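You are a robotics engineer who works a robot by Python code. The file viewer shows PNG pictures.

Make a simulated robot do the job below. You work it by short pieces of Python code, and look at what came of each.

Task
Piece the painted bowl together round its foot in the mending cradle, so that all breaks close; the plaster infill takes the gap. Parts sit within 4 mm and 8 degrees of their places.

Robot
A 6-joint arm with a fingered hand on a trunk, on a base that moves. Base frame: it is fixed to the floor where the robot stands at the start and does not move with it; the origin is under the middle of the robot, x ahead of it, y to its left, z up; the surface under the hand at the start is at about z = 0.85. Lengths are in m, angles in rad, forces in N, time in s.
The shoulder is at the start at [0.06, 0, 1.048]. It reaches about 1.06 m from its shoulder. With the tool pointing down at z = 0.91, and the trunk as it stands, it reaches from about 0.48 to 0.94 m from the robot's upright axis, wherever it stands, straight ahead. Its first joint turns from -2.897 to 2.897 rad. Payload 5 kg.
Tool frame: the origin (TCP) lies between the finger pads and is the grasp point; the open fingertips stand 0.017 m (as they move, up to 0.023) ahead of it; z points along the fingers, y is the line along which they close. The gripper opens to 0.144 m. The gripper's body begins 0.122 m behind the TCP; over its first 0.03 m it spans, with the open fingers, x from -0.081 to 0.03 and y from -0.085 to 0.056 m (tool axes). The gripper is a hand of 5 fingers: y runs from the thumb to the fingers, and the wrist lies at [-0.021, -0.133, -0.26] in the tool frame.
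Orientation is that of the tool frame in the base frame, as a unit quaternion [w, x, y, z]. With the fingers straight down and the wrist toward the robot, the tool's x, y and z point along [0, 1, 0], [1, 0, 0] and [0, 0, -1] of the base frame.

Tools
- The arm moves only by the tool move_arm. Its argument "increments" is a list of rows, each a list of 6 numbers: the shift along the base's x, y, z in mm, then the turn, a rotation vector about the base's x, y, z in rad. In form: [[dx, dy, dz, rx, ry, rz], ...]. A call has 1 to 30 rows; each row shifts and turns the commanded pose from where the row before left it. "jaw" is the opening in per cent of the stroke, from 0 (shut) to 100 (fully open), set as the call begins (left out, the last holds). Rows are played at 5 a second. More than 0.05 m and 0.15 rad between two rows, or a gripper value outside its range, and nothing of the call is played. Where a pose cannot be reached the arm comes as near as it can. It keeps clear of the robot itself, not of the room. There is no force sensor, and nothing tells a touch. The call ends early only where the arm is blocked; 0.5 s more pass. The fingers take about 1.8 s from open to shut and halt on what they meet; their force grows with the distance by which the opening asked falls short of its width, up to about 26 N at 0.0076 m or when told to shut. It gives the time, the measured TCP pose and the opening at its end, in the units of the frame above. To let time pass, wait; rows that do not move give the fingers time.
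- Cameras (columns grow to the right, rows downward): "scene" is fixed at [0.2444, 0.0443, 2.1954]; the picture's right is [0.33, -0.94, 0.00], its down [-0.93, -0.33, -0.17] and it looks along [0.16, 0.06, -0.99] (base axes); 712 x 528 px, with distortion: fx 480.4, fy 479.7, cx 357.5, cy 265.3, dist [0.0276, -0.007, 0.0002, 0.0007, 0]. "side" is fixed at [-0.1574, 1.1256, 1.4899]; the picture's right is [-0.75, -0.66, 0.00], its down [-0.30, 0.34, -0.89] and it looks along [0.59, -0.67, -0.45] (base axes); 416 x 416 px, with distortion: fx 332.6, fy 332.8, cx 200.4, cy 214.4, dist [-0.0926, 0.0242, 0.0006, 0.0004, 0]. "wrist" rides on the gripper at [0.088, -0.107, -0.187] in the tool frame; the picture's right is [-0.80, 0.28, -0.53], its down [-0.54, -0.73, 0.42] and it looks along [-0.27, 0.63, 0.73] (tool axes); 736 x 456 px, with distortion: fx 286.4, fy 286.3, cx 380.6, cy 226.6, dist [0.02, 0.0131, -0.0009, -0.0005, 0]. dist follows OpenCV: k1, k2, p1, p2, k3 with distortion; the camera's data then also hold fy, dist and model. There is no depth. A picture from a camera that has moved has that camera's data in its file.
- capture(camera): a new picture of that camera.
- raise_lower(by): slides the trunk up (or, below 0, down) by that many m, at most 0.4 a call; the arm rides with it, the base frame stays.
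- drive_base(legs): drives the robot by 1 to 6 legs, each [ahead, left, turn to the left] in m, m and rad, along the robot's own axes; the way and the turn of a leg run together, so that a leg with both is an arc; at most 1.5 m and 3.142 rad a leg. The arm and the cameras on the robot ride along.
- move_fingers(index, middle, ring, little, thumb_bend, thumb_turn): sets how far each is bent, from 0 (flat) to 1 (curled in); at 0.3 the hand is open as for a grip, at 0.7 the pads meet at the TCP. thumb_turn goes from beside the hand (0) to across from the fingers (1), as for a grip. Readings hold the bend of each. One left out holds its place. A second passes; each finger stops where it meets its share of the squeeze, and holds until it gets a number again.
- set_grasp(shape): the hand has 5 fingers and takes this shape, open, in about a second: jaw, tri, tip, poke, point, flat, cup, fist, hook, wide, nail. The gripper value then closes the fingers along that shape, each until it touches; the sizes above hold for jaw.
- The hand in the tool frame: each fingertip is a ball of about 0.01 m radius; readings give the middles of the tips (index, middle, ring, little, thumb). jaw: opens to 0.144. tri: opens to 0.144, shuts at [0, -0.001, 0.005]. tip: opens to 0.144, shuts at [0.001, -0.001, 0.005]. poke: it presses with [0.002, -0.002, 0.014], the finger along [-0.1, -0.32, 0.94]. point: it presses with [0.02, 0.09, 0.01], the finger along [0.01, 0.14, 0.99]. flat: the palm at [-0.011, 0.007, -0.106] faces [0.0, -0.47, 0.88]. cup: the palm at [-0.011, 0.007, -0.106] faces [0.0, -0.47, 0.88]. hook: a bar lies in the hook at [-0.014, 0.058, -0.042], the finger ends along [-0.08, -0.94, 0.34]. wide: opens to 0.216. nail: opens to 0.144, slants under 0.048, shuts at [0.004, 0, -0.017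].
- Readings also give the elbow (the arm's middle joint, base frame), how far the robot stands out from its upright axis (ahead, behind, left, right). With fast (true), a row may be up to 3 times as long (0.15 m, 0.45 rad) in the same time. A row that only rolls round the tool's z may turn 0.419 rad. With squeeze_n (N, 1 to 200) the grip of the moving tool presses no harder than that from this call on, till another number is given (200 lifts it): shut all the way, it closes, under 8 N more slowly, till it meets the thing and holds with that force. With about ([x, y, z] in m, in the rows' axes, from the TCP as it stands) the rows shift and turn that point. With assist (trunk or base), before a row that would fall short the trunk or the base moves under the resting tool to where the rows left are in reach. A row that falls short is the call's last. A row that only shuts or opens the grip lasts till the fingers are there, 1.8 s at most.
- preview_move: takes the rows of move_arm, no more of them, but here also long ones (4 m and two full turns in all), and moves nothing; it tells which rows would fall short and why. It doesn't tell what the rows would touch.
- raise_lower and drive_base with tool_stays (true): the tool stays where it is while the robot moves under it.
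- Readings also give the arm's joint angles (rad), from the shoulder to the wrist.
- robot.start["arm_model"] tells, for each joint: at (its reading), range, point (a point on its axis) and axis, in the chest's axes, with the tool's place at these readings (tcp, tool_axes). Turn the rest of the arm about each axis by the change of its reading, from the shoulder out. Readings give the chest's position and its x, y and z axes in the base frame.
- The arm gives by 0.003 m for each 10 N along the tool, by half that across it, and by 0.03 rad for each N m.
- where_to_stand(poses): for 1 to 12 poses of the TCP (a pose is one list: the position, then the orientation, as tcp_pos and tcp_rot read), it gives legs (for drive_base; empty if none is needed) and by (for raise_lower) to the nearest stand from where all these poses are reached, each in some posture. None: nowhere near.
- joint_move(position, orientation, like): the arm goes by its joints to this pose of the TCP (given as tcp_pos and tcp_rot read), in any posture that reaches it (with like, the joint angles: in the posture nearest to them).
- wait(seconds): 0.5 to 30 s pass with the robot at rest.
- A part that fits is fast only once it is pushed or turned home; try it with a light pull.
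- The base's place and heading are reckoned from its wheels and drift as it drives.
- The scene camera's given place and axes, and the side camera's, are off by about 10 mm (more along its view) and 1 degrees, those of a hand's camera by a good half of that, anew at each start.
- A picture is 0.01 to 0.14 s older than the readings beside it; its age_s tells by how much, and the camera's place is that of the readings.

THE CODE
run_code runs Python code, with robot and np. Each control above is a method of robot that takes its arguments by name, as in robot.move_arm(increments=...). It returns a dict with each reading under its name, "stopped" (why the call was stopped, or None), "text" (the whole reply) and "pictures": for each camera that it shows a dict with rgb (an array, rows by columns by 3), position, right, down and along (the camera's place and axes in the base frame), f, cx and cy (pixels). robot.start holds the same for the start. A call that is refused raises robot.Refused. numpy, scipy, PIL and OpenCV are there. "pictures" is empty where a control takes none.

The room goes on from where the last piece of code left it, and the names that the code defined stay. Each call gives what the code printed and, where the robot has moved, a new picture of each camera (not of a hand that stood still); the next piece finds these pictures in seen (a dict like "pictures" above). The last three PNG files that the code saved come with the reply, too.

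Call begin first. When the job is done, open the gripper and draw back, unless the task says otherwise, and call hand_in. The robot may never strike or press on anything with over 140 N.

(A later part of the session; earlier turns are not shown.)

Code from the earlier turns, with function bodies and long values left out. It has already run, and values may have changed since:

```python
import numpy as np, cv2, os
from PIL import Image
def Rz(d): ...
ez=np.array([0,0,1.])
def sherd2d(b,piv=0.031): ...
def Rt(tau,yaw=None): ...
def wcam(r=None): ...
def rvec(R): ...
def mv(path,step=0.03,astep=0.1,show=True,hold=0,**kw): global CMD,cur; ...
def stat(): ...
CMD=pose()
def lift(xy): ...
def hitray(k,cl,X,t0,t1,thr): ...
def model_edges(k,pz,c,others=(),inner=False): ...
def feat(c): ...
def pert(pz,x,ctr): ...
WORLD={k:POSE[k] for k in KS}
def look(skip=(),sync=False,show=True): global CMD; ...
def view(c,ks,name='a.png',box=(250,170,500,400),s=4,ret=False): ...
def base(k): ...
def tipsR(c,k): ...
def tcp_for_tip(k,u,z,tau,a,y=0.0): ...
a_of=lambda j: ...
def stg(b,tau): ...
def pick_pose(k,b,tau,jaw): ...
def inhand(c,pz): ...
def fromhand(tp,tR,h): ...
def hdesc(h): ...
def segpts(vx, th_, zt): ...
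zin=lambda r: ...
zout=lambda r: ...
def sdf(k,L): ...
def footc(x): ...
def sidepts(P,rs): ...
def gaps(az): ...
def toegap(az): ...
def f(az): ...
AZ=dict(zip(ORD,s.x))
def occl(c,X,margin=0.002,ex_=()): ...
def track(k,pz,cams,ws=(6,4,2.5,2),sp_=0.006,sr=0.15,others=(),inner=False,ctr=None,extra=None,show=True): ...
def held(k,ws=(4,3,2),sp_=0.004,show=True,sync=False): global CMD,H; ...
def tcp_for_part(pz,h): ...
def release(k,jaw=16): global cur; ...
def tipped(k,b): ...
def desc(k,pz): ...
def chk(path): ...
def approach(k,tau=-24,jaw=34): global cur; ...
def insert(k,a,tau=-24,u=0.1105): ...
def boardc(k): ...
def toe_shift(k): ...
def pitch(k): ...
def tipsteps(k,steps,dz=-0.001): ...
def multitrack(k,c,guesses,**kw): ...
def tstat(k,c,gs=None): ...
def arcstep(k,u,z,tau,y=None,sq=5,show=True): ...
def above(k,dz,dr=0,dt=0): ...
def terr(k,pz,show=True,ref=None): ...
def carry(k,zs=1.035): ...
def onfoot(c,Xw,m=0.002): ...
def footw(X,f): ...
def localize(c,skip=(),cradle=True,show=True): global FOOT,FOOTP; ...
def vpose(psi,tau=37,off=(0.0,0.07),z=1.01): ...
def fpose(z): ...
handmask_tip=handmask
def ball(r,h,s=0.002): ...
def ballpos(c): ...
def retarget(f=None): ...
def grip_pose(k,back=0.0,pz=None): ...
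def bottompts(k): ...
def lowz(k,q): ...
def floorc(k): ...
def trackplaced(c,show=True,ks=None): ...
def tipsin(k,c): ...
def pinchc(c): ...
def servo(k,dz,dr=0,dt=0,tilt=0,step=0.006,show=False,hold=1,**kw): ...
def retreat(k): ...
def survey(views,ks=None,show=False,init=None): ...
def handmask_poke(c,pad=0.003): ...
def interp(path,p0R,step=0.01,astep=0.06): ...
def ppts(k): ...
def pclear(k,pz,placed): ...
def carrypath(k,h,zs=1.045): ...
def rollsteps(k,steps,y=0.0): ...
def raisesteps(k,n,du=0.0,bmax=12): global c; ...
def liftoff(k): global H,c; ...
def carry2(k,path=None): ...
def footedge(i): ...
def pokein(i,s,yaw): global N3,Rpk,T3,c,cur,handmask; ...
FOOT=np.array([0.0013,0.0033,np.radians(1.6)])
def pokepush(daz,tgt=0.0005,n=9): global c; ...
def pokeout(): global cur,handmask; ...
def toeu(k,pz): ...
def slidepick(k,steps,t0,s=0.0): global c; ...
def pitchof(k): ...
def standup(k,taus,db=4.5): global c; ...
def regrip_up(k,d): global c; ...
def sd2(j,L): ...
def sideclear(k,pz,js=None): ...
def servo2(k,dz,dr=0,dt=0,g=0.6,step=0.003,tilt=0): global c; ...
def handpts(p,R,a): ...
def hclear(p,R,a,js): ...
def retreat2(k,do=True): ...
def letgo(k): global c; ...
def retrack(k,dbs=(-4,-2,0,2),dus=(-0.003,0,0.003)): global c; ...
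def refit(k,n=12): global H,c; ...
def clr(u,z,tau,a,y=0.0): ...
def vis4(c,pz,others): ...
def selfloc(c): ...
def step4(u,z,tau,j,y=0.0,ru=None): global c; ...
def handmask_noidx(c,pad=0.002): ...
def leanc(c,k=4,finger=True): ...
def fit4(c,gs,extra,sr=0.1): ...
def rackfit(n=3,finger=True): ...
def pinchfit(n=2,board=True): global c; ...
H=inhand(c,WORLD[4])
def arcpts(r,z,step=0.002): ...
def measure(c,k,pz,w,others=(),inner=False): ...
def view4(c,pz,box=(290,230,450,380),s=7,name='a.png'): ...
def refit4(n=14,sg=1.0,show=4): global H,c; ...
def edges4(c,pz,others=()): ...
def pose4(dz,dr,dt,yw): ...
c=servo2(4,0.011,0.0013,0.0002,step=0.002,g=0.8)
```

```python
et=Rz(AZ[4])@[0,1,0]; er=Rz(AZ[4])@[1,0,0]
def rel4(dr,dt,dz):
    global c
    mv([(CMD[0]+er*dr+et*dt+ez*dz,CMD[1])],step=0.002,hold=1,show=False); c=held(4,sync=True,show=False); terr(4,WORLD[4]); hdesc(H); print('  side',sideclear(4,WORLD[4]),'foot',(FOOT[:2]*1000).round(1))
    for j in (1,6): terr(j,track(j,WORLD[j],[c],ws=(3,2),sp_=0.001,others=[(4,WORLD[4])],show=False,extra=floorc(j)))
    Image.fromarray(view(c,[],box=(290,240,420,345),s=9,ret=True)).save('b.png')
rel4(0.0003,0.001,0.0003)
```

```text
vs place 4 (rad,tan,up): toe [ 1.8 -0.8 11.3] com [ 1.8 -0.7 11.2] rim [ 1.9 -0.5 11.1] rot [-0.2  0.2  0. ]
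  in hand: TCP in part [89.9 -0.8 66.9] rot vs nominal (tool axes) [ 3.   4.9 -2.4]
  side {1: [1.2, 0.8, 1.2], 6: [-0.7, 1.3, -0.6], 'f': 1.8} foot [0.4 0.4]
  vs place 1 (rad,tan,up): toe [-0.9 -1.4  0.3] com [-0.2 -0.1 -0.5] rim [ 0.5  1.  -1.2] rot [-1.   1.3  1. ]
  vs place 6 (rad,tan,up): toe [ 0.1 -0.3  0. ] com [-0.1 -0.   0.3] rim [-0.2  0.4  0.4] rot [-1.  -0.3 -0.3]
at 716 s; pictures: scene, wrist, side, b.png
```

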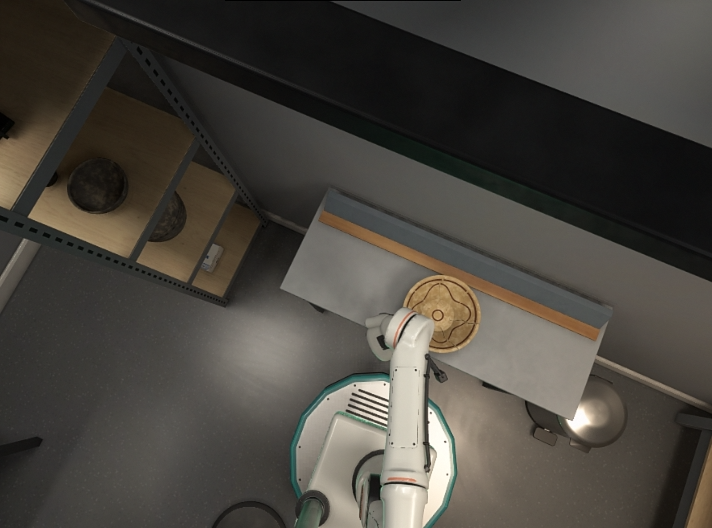

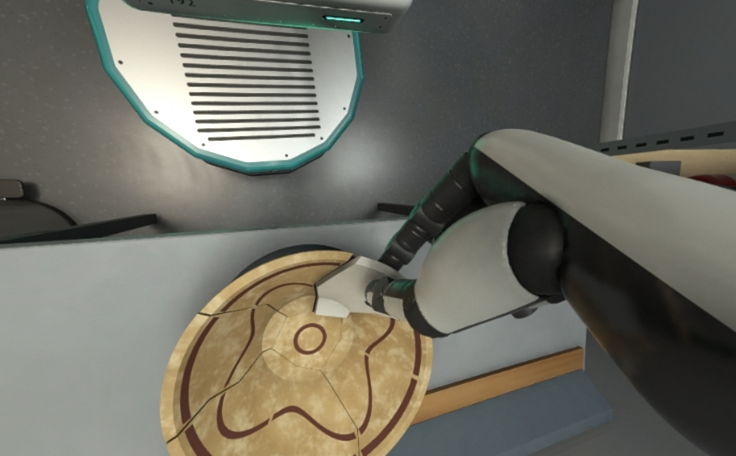

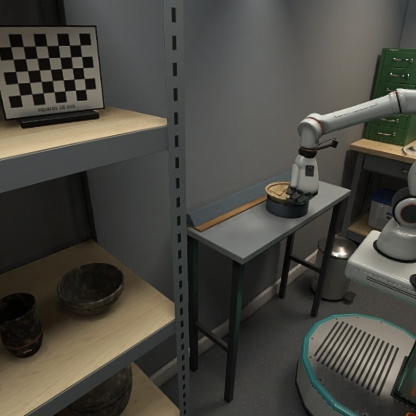

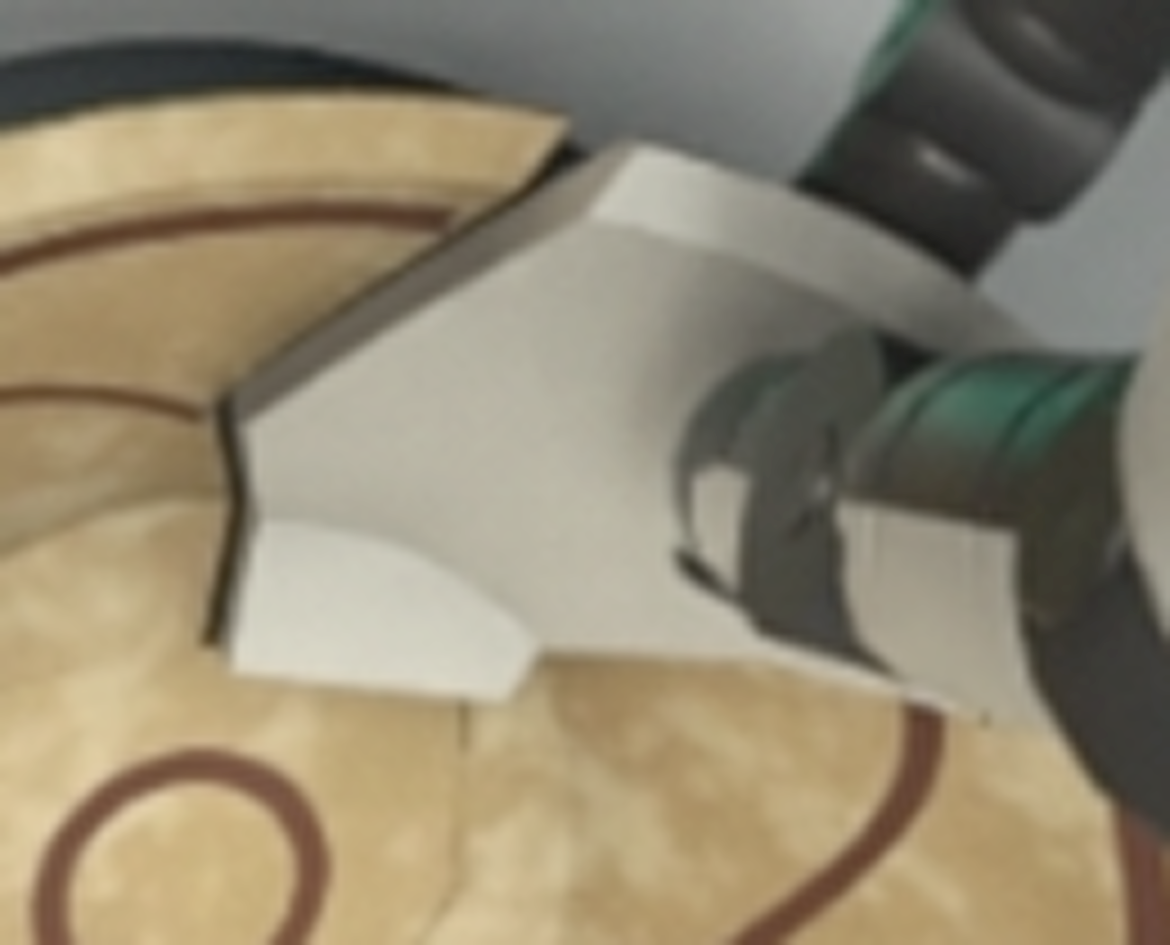

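```python
rel4(-0.0004,0.0008,-0.0025)
```

```text
vs place 4 (rad,tan,up): toe [1.5 0.2 9. ] com [1.6 0.4 9. ] rim [1.6 0.6 8.9] rot [-0.3  0.1  0.1]
  in hand: TCP in part [89.8 -0.8 66.8] rot vs nominal (tool axes) [ 3.   4.8 -2.3]
  side {1: [0.1, -0.4, 0.0], 6: [0.3, 1.9, 0.6], 'f': 1.9} foot [0.4 0.4]
  vs place 1 (rad,tan,up): toe [-1.  -1.4  0.4] com [-0.2 -0.3 -0.6] rim [ 0.5  0.7 -1.3] rot [-1.1  1.3  0.8]
  vs place 6 (rad,tan,up): toe [ 0.2 -0.1  0.2] com [0.  0.1 0.4] rim [-0.1  0.6  0.5] rot [-1.4 -0.2 -0.7]
at 716 s; pictures: scene, wrist, side, b.png
```

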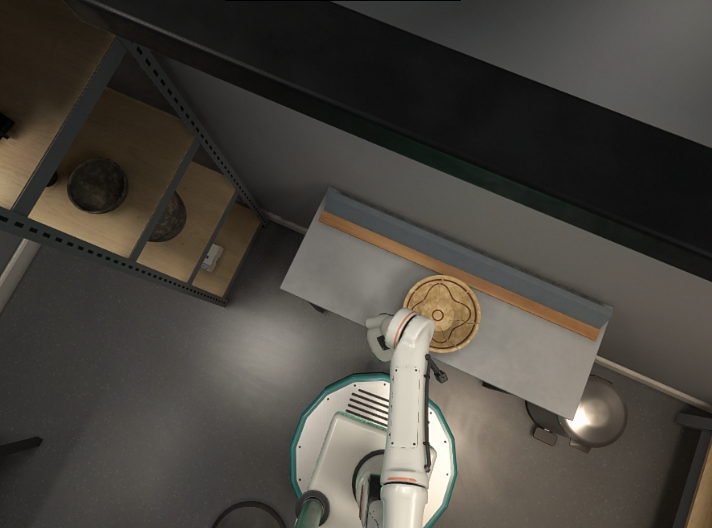

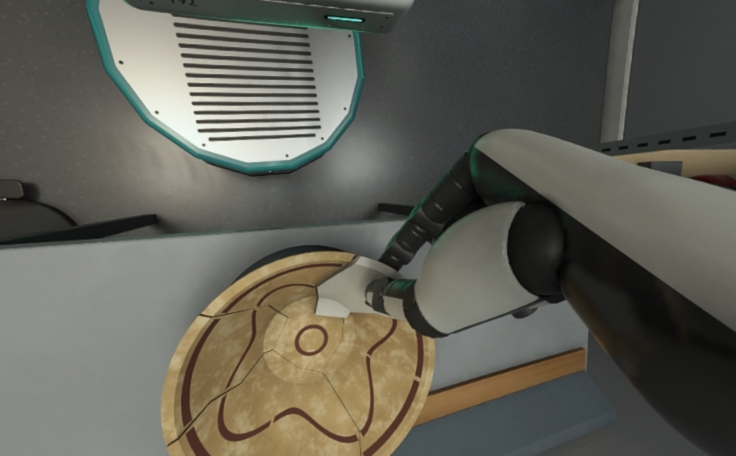

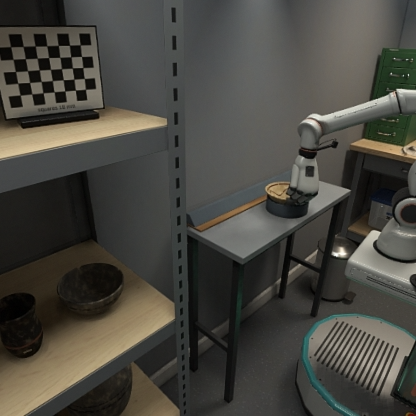

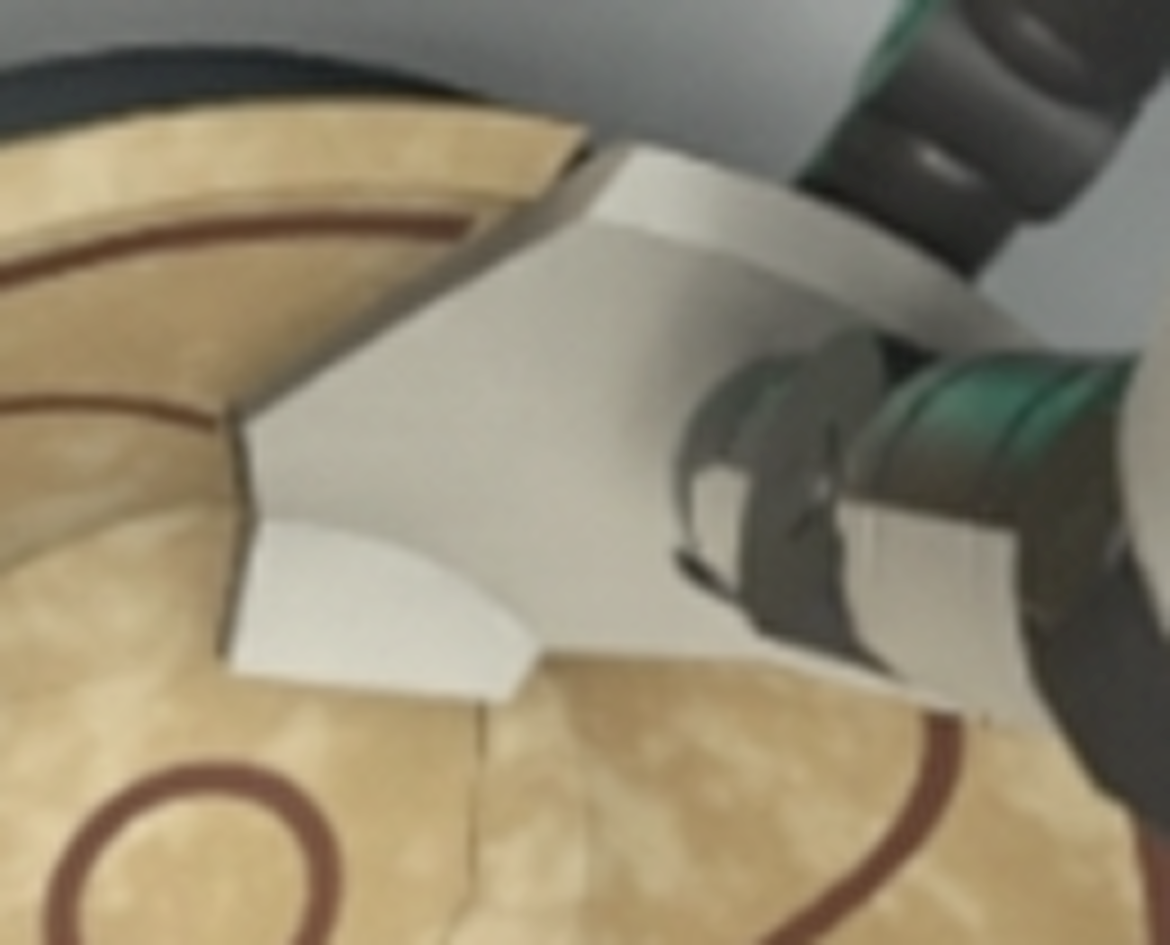

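```python
rel4(-0.0002,-0.0003,-0.0035)
e,w=terr(4,WORLD[4],show=False)
if np.abs(w).max()<1.2: rel4(0.6*(0.0009-e[0]/1000),0.6*(0.0-e[1]/1000),-0.0025)
```

```text
vs place 4 (rad,tan,up): toe [-0.7 -0.5  7.7] com [ 0.6 -0.2  5.9] rim [2.2 0.3 4.4] rot [-1.1  2.6 -0.4]
  in hand: TCP in part [89.6 -0.6 67.2] rot vs nominal (tool axes) [ 5.4  4.3 -1.6]
  side {1: [-0.3, -0.3, 0.5], 6: [-0.8, -0.2, 0.2], 'f': -0.6} foot [0.3 0.4]
  vs place 1 (rad,tan,up): toe [-0.8 -1.   0.2] com [-0.1 -0.1 -0.6] rim [ 0.5  0.6 -1.2] rot [-0.7  1.2  0.7]
  vs place 6 (rad,tan,up): toe [ 0.2 -0.3  0.1] com [-0.   0.1  0.4] rim [-0.2  0.5  0.5] rot [-1.1 -0.3 -0.4]
at 717 s; pictures: scene, wrist, side, b.png
```

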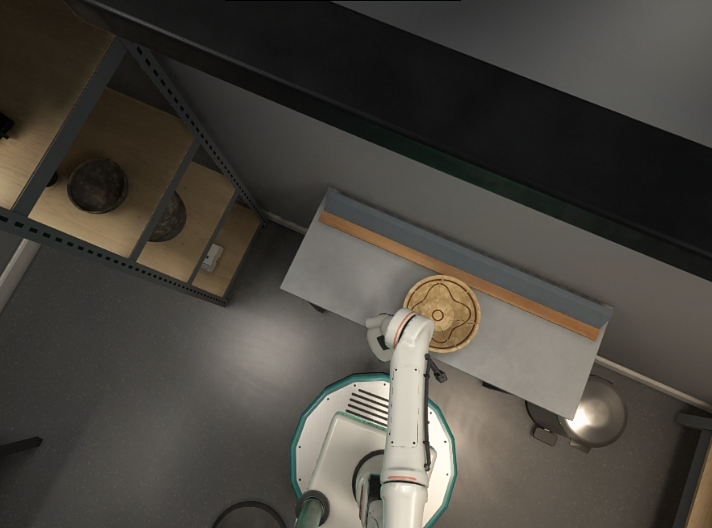

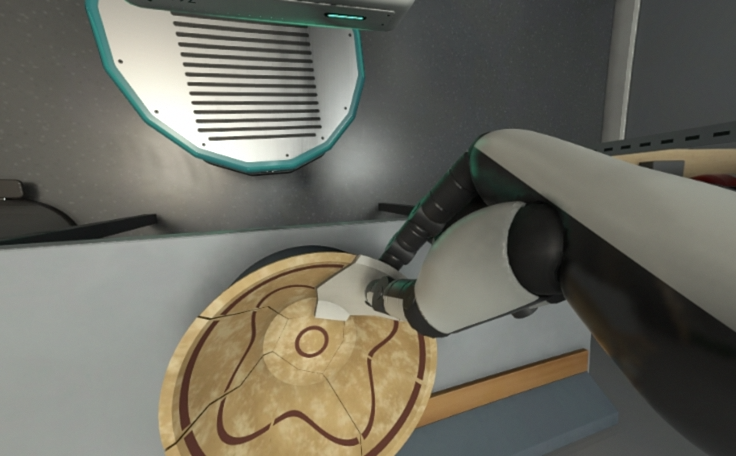

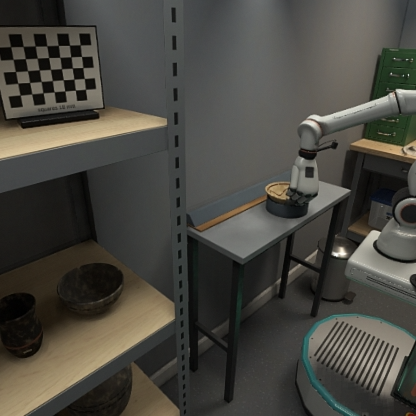

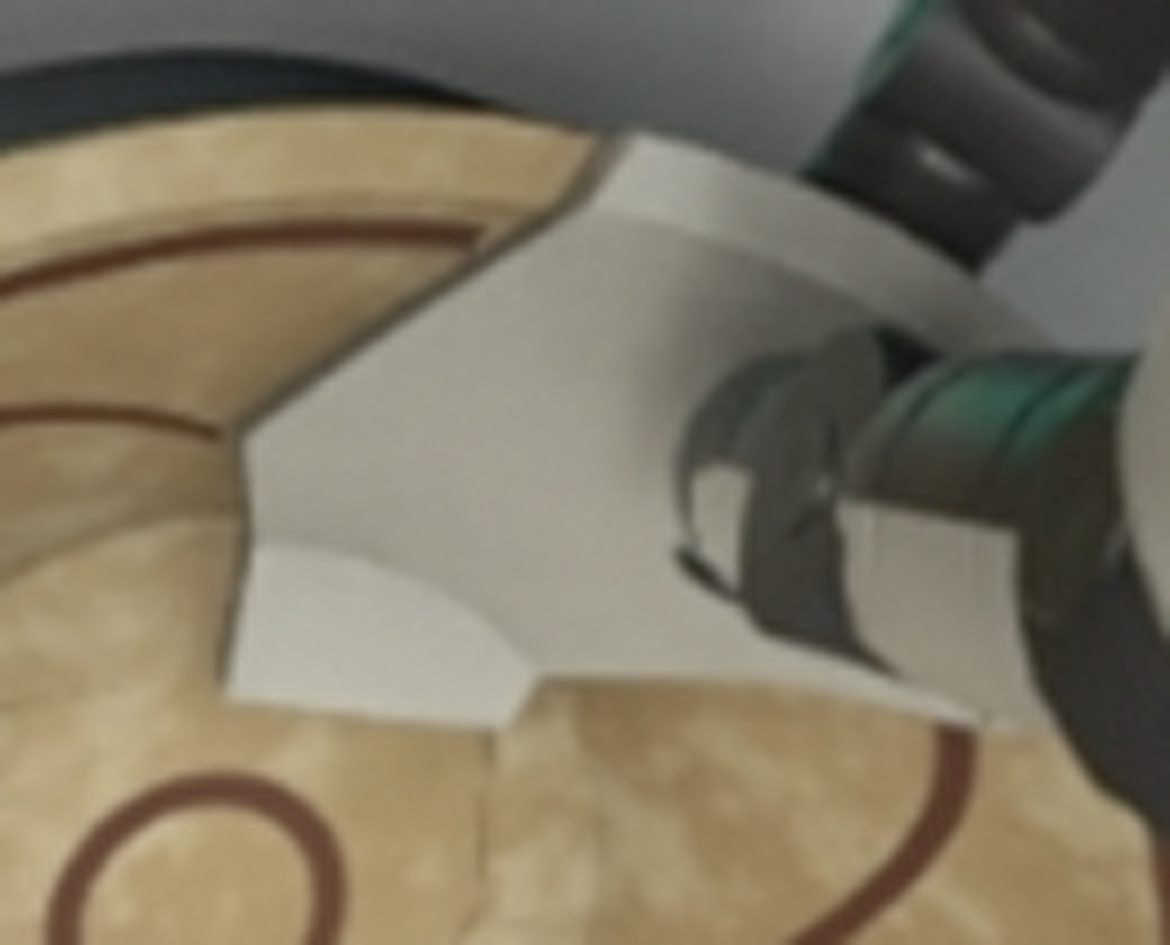

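```python
rel4(0.0008,0.0005,0.003)
```

```text
vs place 4 (rad,tan,up): toe [ 1.6 -0.   8. ] com [1.9 0.8 7.6] rim [2.2 1.6 7.3] rot [-0.6  0.6  0.7]
  in hand: TCP in part [89.7 -0.7 67.2] rot vs nominal (tool axes) [ 3.4  4.2 -2.7]
  side {1: [0.3, -0.6, -0.6], 6: [0.2, 2.2, 1.1], 'f': 1.6} foot [0.3 0.4]
  vs place 1 (rad,tan,up): toe [-0.8 -1.1  0.3] com [-0.1 -0.1 -0.5] rim [ 0.5  0.7 -1.2] rot [-0.8  1.2  0.7]
  vs place 6 (rad,tan,up): toe [ 0.2 -0.2  0.1] com [0.  0.1 0.4] rim [-0.2  0.6  0.5] rot [-1.3 -0.3 -0.6]
at 718 s; pictures: scene, wrist, side, b.png
```

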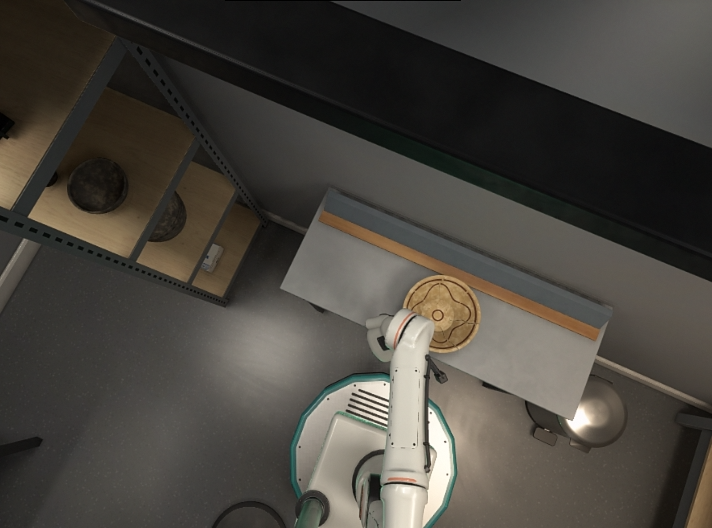

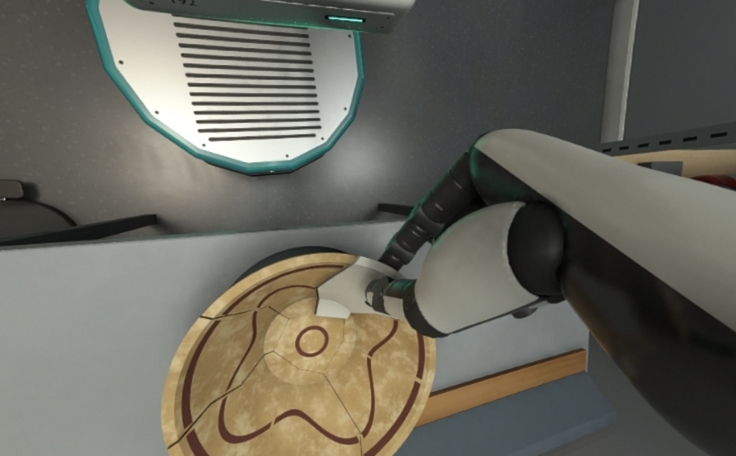

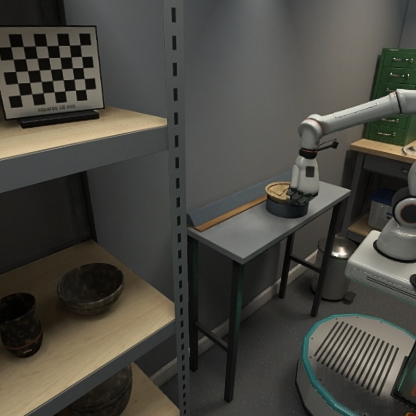

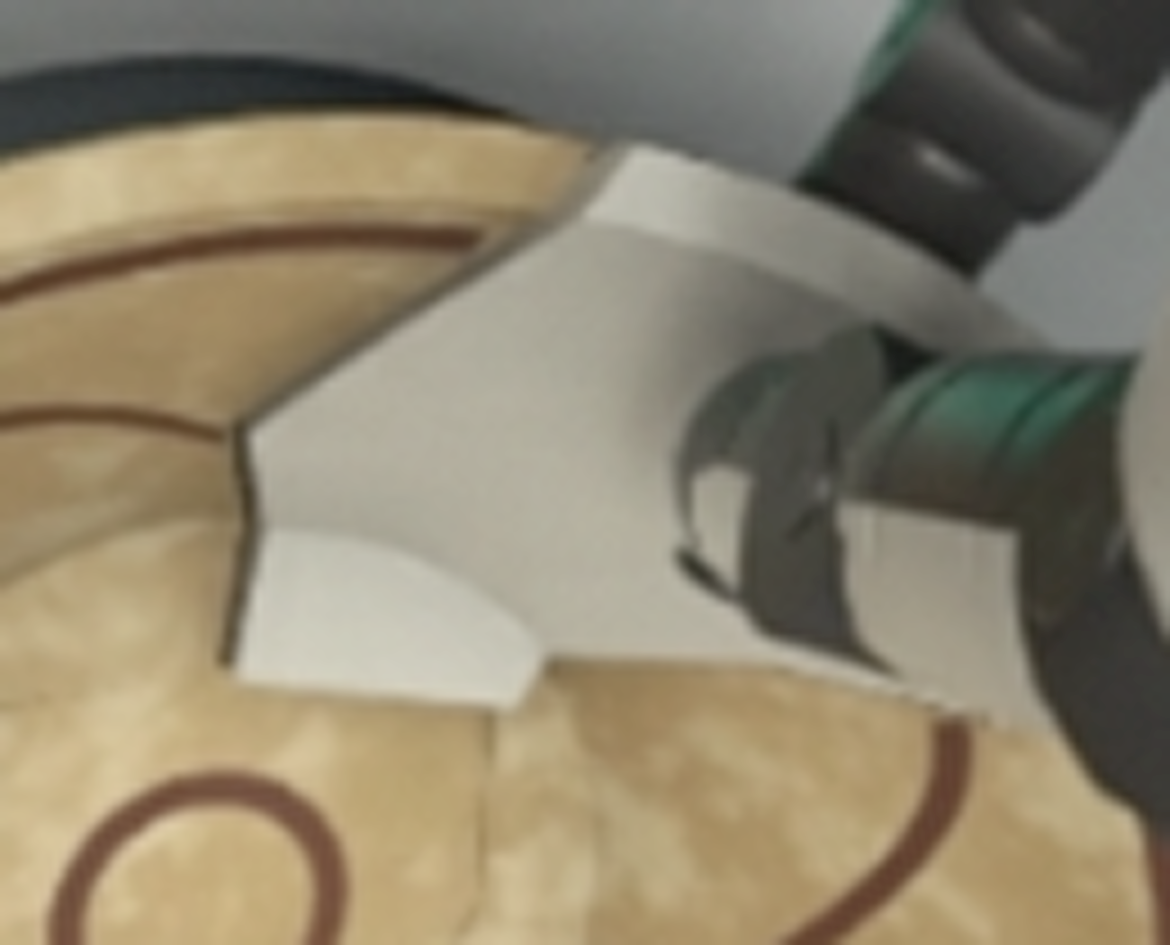

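```python
def to4(dz,dr,dt,yw):
    global c
    mv([tcp_for_part(pose4(dz,dr,dt,yw),H)],step=0.002,astep=0.02,hold=1,show=False); c=held(4,sync=True,show=False); terr(4,WORLD[4]); hdesc(H); print('  side',sideclear(4,WORLD[4]),'foot',(FOOT[:2]*1000).round(1))
    for j in (1,6): terr(j,track(j,WORLD[j],[c],ws=(3,2),sp_=0.001,others=[(4,WORLD[4])],show=False,extra=floorc(j)))
    Image.fromarray(view(c,[],box=(290,240,420,345),s=9,ret=True)).save('b.png')
to4(0.008,0.002,0.0006,-0.4)
```

```text
vs place 4 (rad,tan,up): toe [2.1 0.3 8.6] com [2.2 0.4 8.4] rim [2.4 0.6 8.3] rot [-0.4  0.3 -0.2]
  in hand: TCP in part [89.8 -0.6 67.2] rot vs nominal (tool axes) [ 3.5  3.4 -2.7]
  side {1: [0.3, -0.5, -0.1], 6: [0.4, 2.3, 0.7], 'f': 2.4} foot [0.3 0.4]
  vs place 1 (rad,tan,up): toe [-0.8 -0.8  0.2] com [-0.1 -0.  -0.6] rim [ 0.5  0.7 -1.2] rot [-0.6  1.1  0.7]
  vs place 6 (rad,tan,up): toe [ 0.1 -0.3  0. ] com [ 0.  -0.1  0.1] rim [0.  0.3 0.1] rot [-0.9 -0.  -0.3]
at 718 s; pictures: scene, wrist, side, b.png
```

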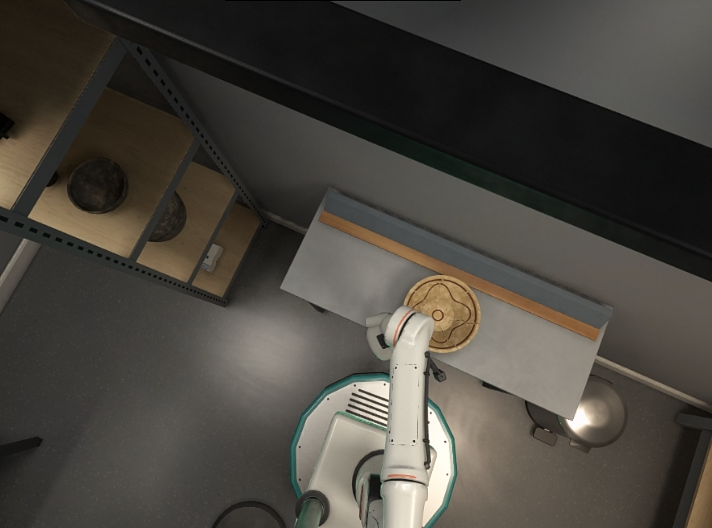

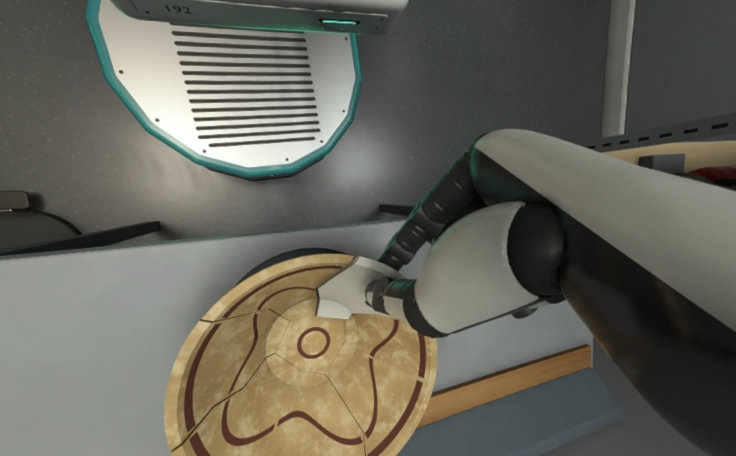

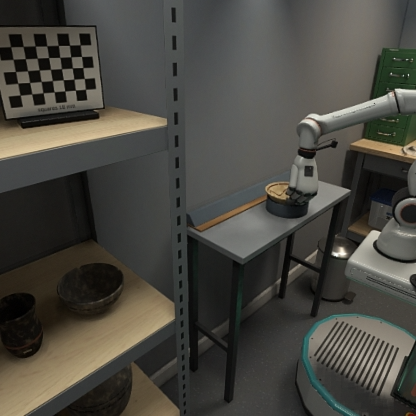

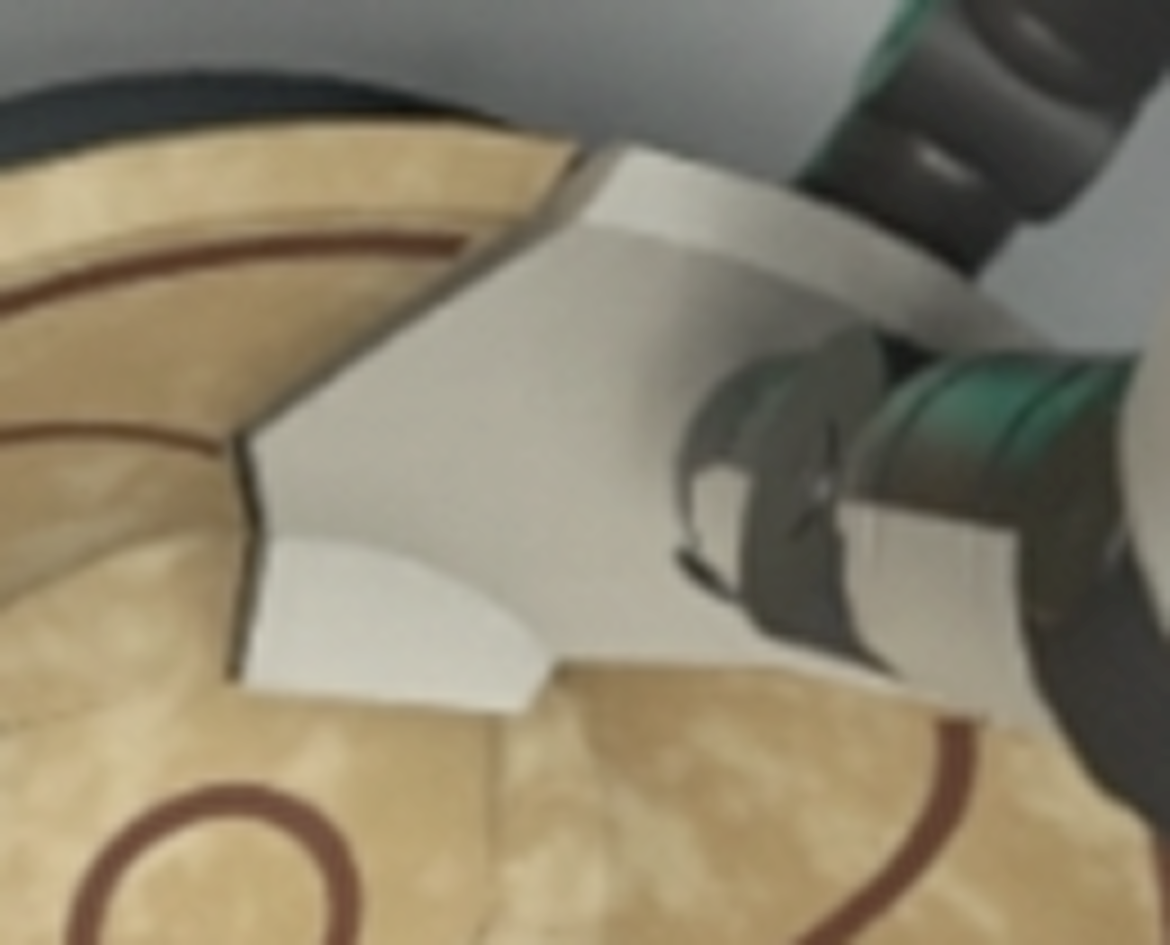

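```python
rel4(0.0,0.0002,-0.003)
```

```text
vs place 4 (rad,tan,up): toe [2.2 0.3 5.4] com [2.3 0.4 5.4] rim [2.3 0.5 5.4] rot [-0.3  0.  -0.1]
  in hand: TCP in part [89.7 -0.7 67.2] rot vs nominal (tool axes) [ 3.3  3.5 -2.9]
  side {1: [0.3, -0.5, -0.1], 6: [0.4, 2.4, 0.6], 'f': 2.5} foot [0.3 0.5]
  vs place 1 (rad,tan,up): toe [-0.8 -0.7  0.2] com [-0.1  0.  -0.6] rim [ 0.5  0.6 -1.2] rot [-0.5  1.1  0.7]
  vs place 6 (rad,tan,up): toe [ 0.2 -0.2  0.1] com [0.  0.1 0.3] rim [-0.1  0.6  0.5] rot [-1.3 -0.2 -0.5]
at 719 s; pictures: scene, wrist, side, b.png
```

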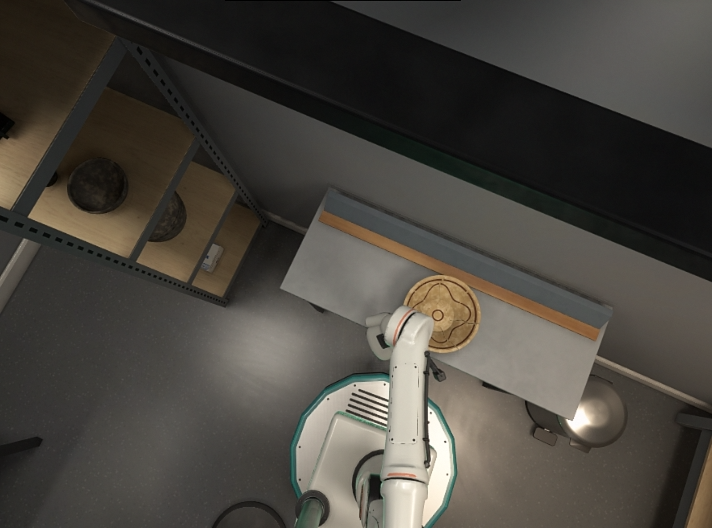

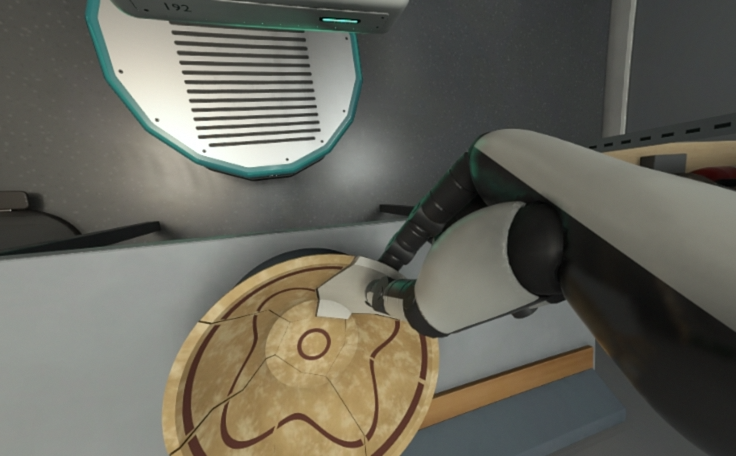

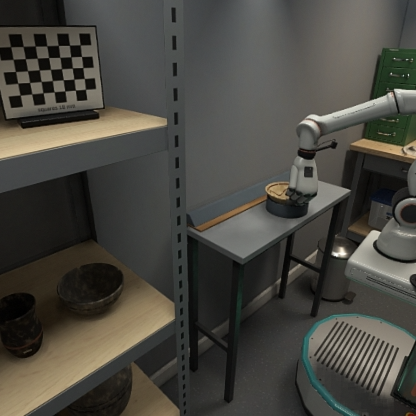

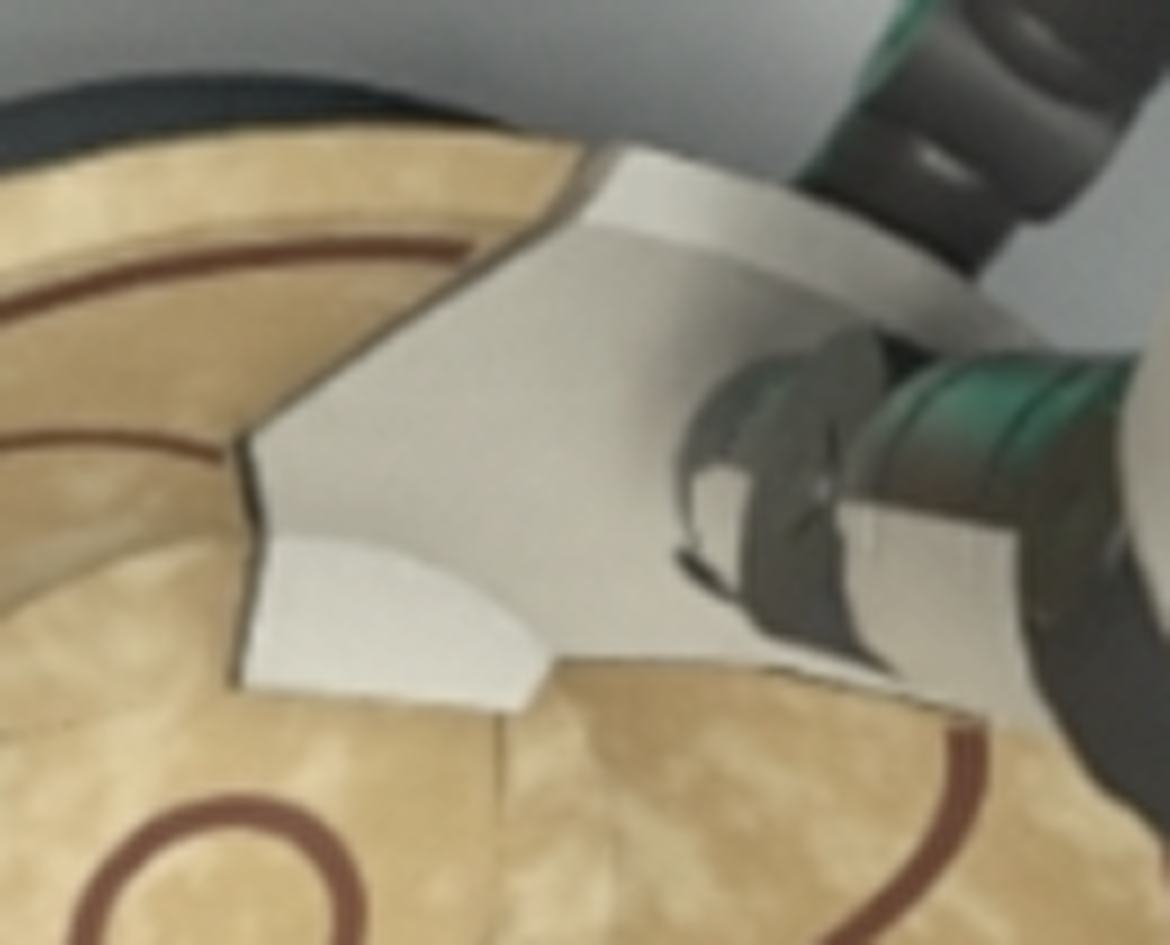

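```python
rel4(-0.0013,-0.0003,-0.002)
e,w=terr(4,WORLD[4],show=False); e/=1000
if np.abs(w).max()<1.3: rel4(0.8*(0.0002-e[0]),0.6*(0.0-e[1]),0.0013-e[2])
```

```text
vs place 4 (rad,tan,up): toe [ 0.9 -0.2  2.5] com [1.  0.3 2.4] rim [1.1 0.7 2.3] rot [-0.6  0.2  0.2]
  in hand: TCP in part [89.7 -0.4 67.3] rot vs nominal (tool axes) [ 3.4  3.1 -2.8]
  side {1: [0.1, -0.3, 0.0], 6: [-0.3, 1.4, 0.5], 'f': 1.1} foot [0.3 0.4]
  vs place 1 (rad,tan,up): toe [-0.8 -1.1  0.3] com [-0.1  0.1 -0.5] rim [ 0.5  1.1 -1.1] rot [-0.9  1.1  1. ]
  vs place 6 (rad,tan,up): toe [ 0.1 -0.2  0.1] com [-0.   0.1  0.3] rim [-0.2  0.5  0.4] rot [-1.1 -0.2 -0.5]
  vs place 4 (rad,tan,up): toe [1.2 0.1 1.5] com [ 1.2 -0.1  1.6] rim [ 1.1 -0.2  1.6] rot [-0.1 -0.1 -0.3]
  in hand: TCP in part [89.7 -0.5 67.3] rot vs nominal (tool axes) [ 3.1  3.8 -2.8]
  side {1: [-0.1, -0.3, 0.5], 6: [0.2, 1.5, -0.2], 'f': 1.6} foot [0.4 0.4]
  vs place 1 (rad,tan,up): toe [-0.7 -0.7  0.1] com [-0.1  0.1 -0.6] rim [ 0.5  0.7 -1.2] rot [-0.4  1.   0.7]
  vs place 6 (rad,tan,up): toe [ 0.1 -0.2  0.2] com [-0.   0.1  0.4] rim [-0.1  0.5  0.5] rot [-1.3 -0.2 -0.7]
at 720 s; pictures: scene, wrist, side, b.png
```

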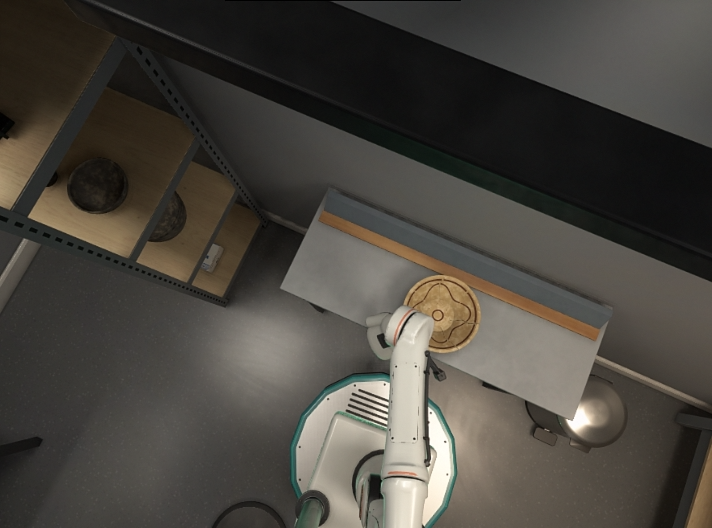

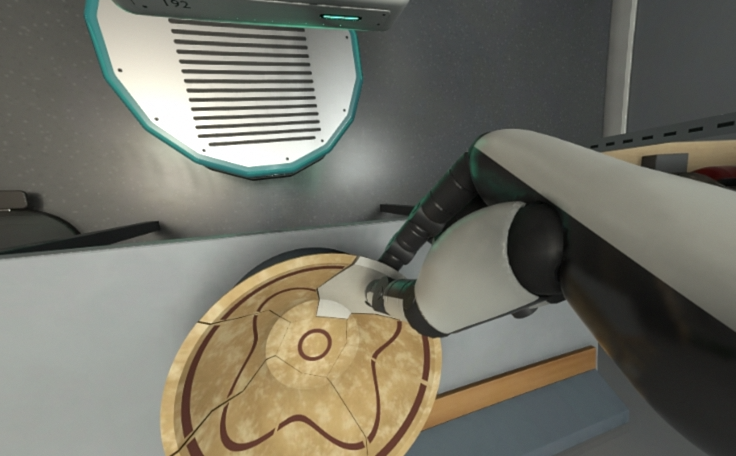

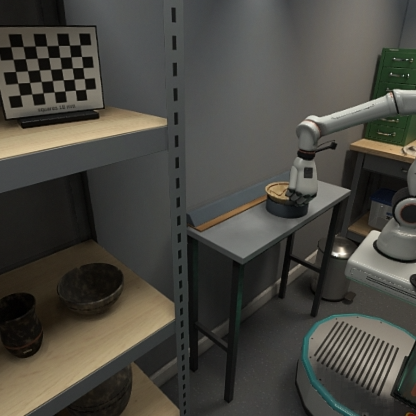

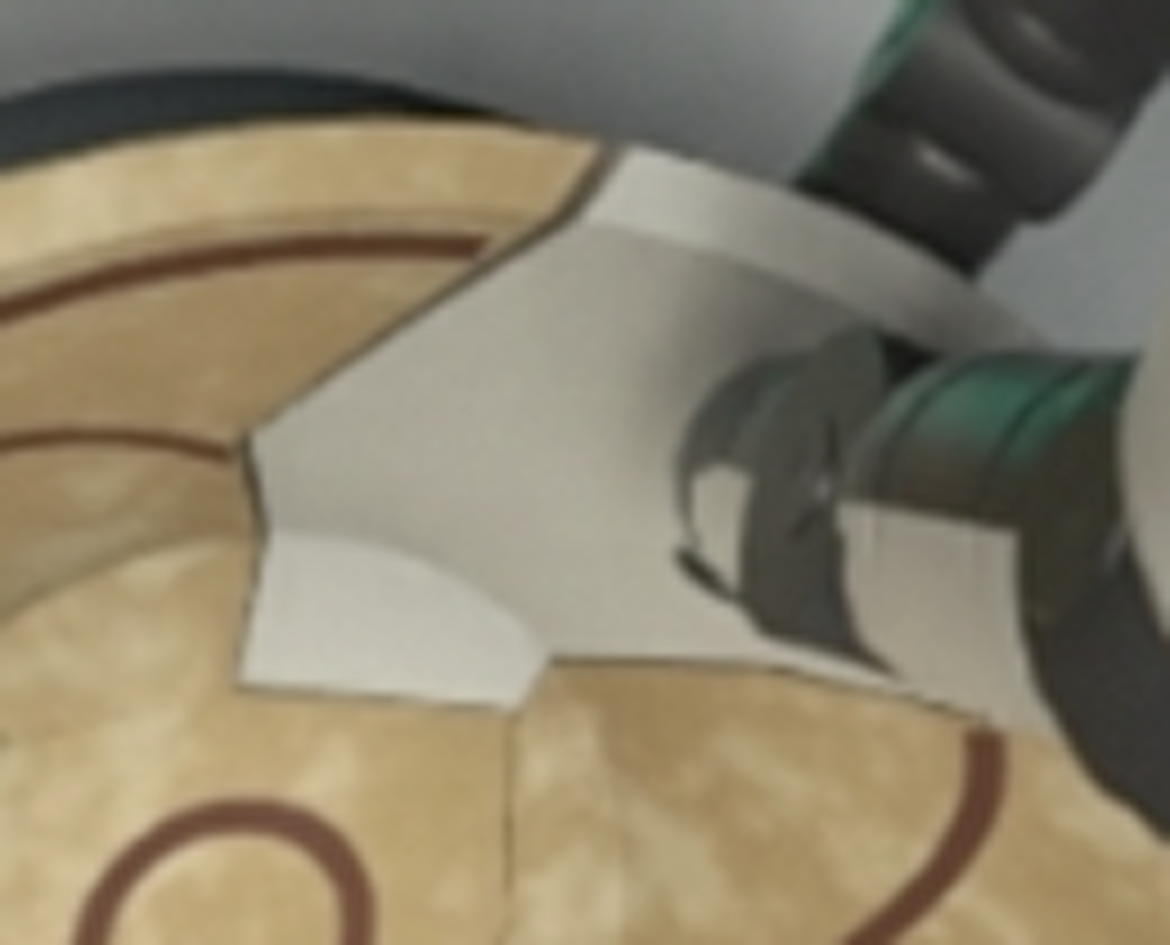

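```python
rel4(-0.001,0.0,-0.0005)
USEPL=False
letgo(4)
handmask=handmask_tip
c=look(sync=True)
Image.fromarray(view(c,[],box=(170,200,450,456),s=4,ret=True)).save('b.png')
```

```text
vs place 4 (rad,tan,up): toe [-0.  -0.5  0.3] com [-0.4 -0.2  0.8] rim [-0.8  0.1  1.1] rot [-0.4 -0.7  0.1]
  in hand: TCP in part [89.8 -0.5 67.3] rot vs nominal (tool axes) [ 2.6  3.3 -2.9]
  side {1: [-0.2, -0.4, 0.6], 6: [-0.6, 0.4, -0.2], 'f': 0.1} foot [0.3 0.4]
  vs place 1 (rad,tan,up): toe [-0.7 -0.6  0.1] com [-0.1  0.1 -0.6] rim [ 0.5  0.6 -1.2] rot [-0.3  1.1  0.6]
  vs place 6 (rad,tan,up): toe [ 0.1 -0.3  0.1] com [-0.1  0.   0.3] rim [-0.2  0.5  0.4] rot [-1.1 -0.2 -0.3]
  vs place 4 (rad,tan,up): toe [ 1.6 -2.2 -1.4] com [ 1.1 -2.  -0.8] rim [ 0.5 -1.8 -0.3] rot [ 0.2 -0.9  0.5]
foot [0.3 0.4]
foot [0.3 0.4] 0.0119
[(np.float64(10.7), np.float64(272.1)), (np.float64(7.9), np.float64(272.5)), (np.float64(5.2), np.float64(272.8)), (np.float64(3.1), np.float64(273.2)), (np.float64(2.8), np.float64(272.8)), (np.float64(2.4), np.float64(272.5)), (np.float64(8.2), np.float64(272.1)), (np.float64(14.5), np.float64(269.7)), (20.0, np.float64(267.3)), (20.0, np.float64(264.9)), (20.0, np.float64(262.6))]
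at 730 s; pictures: scene, wrist, side, b.png
```

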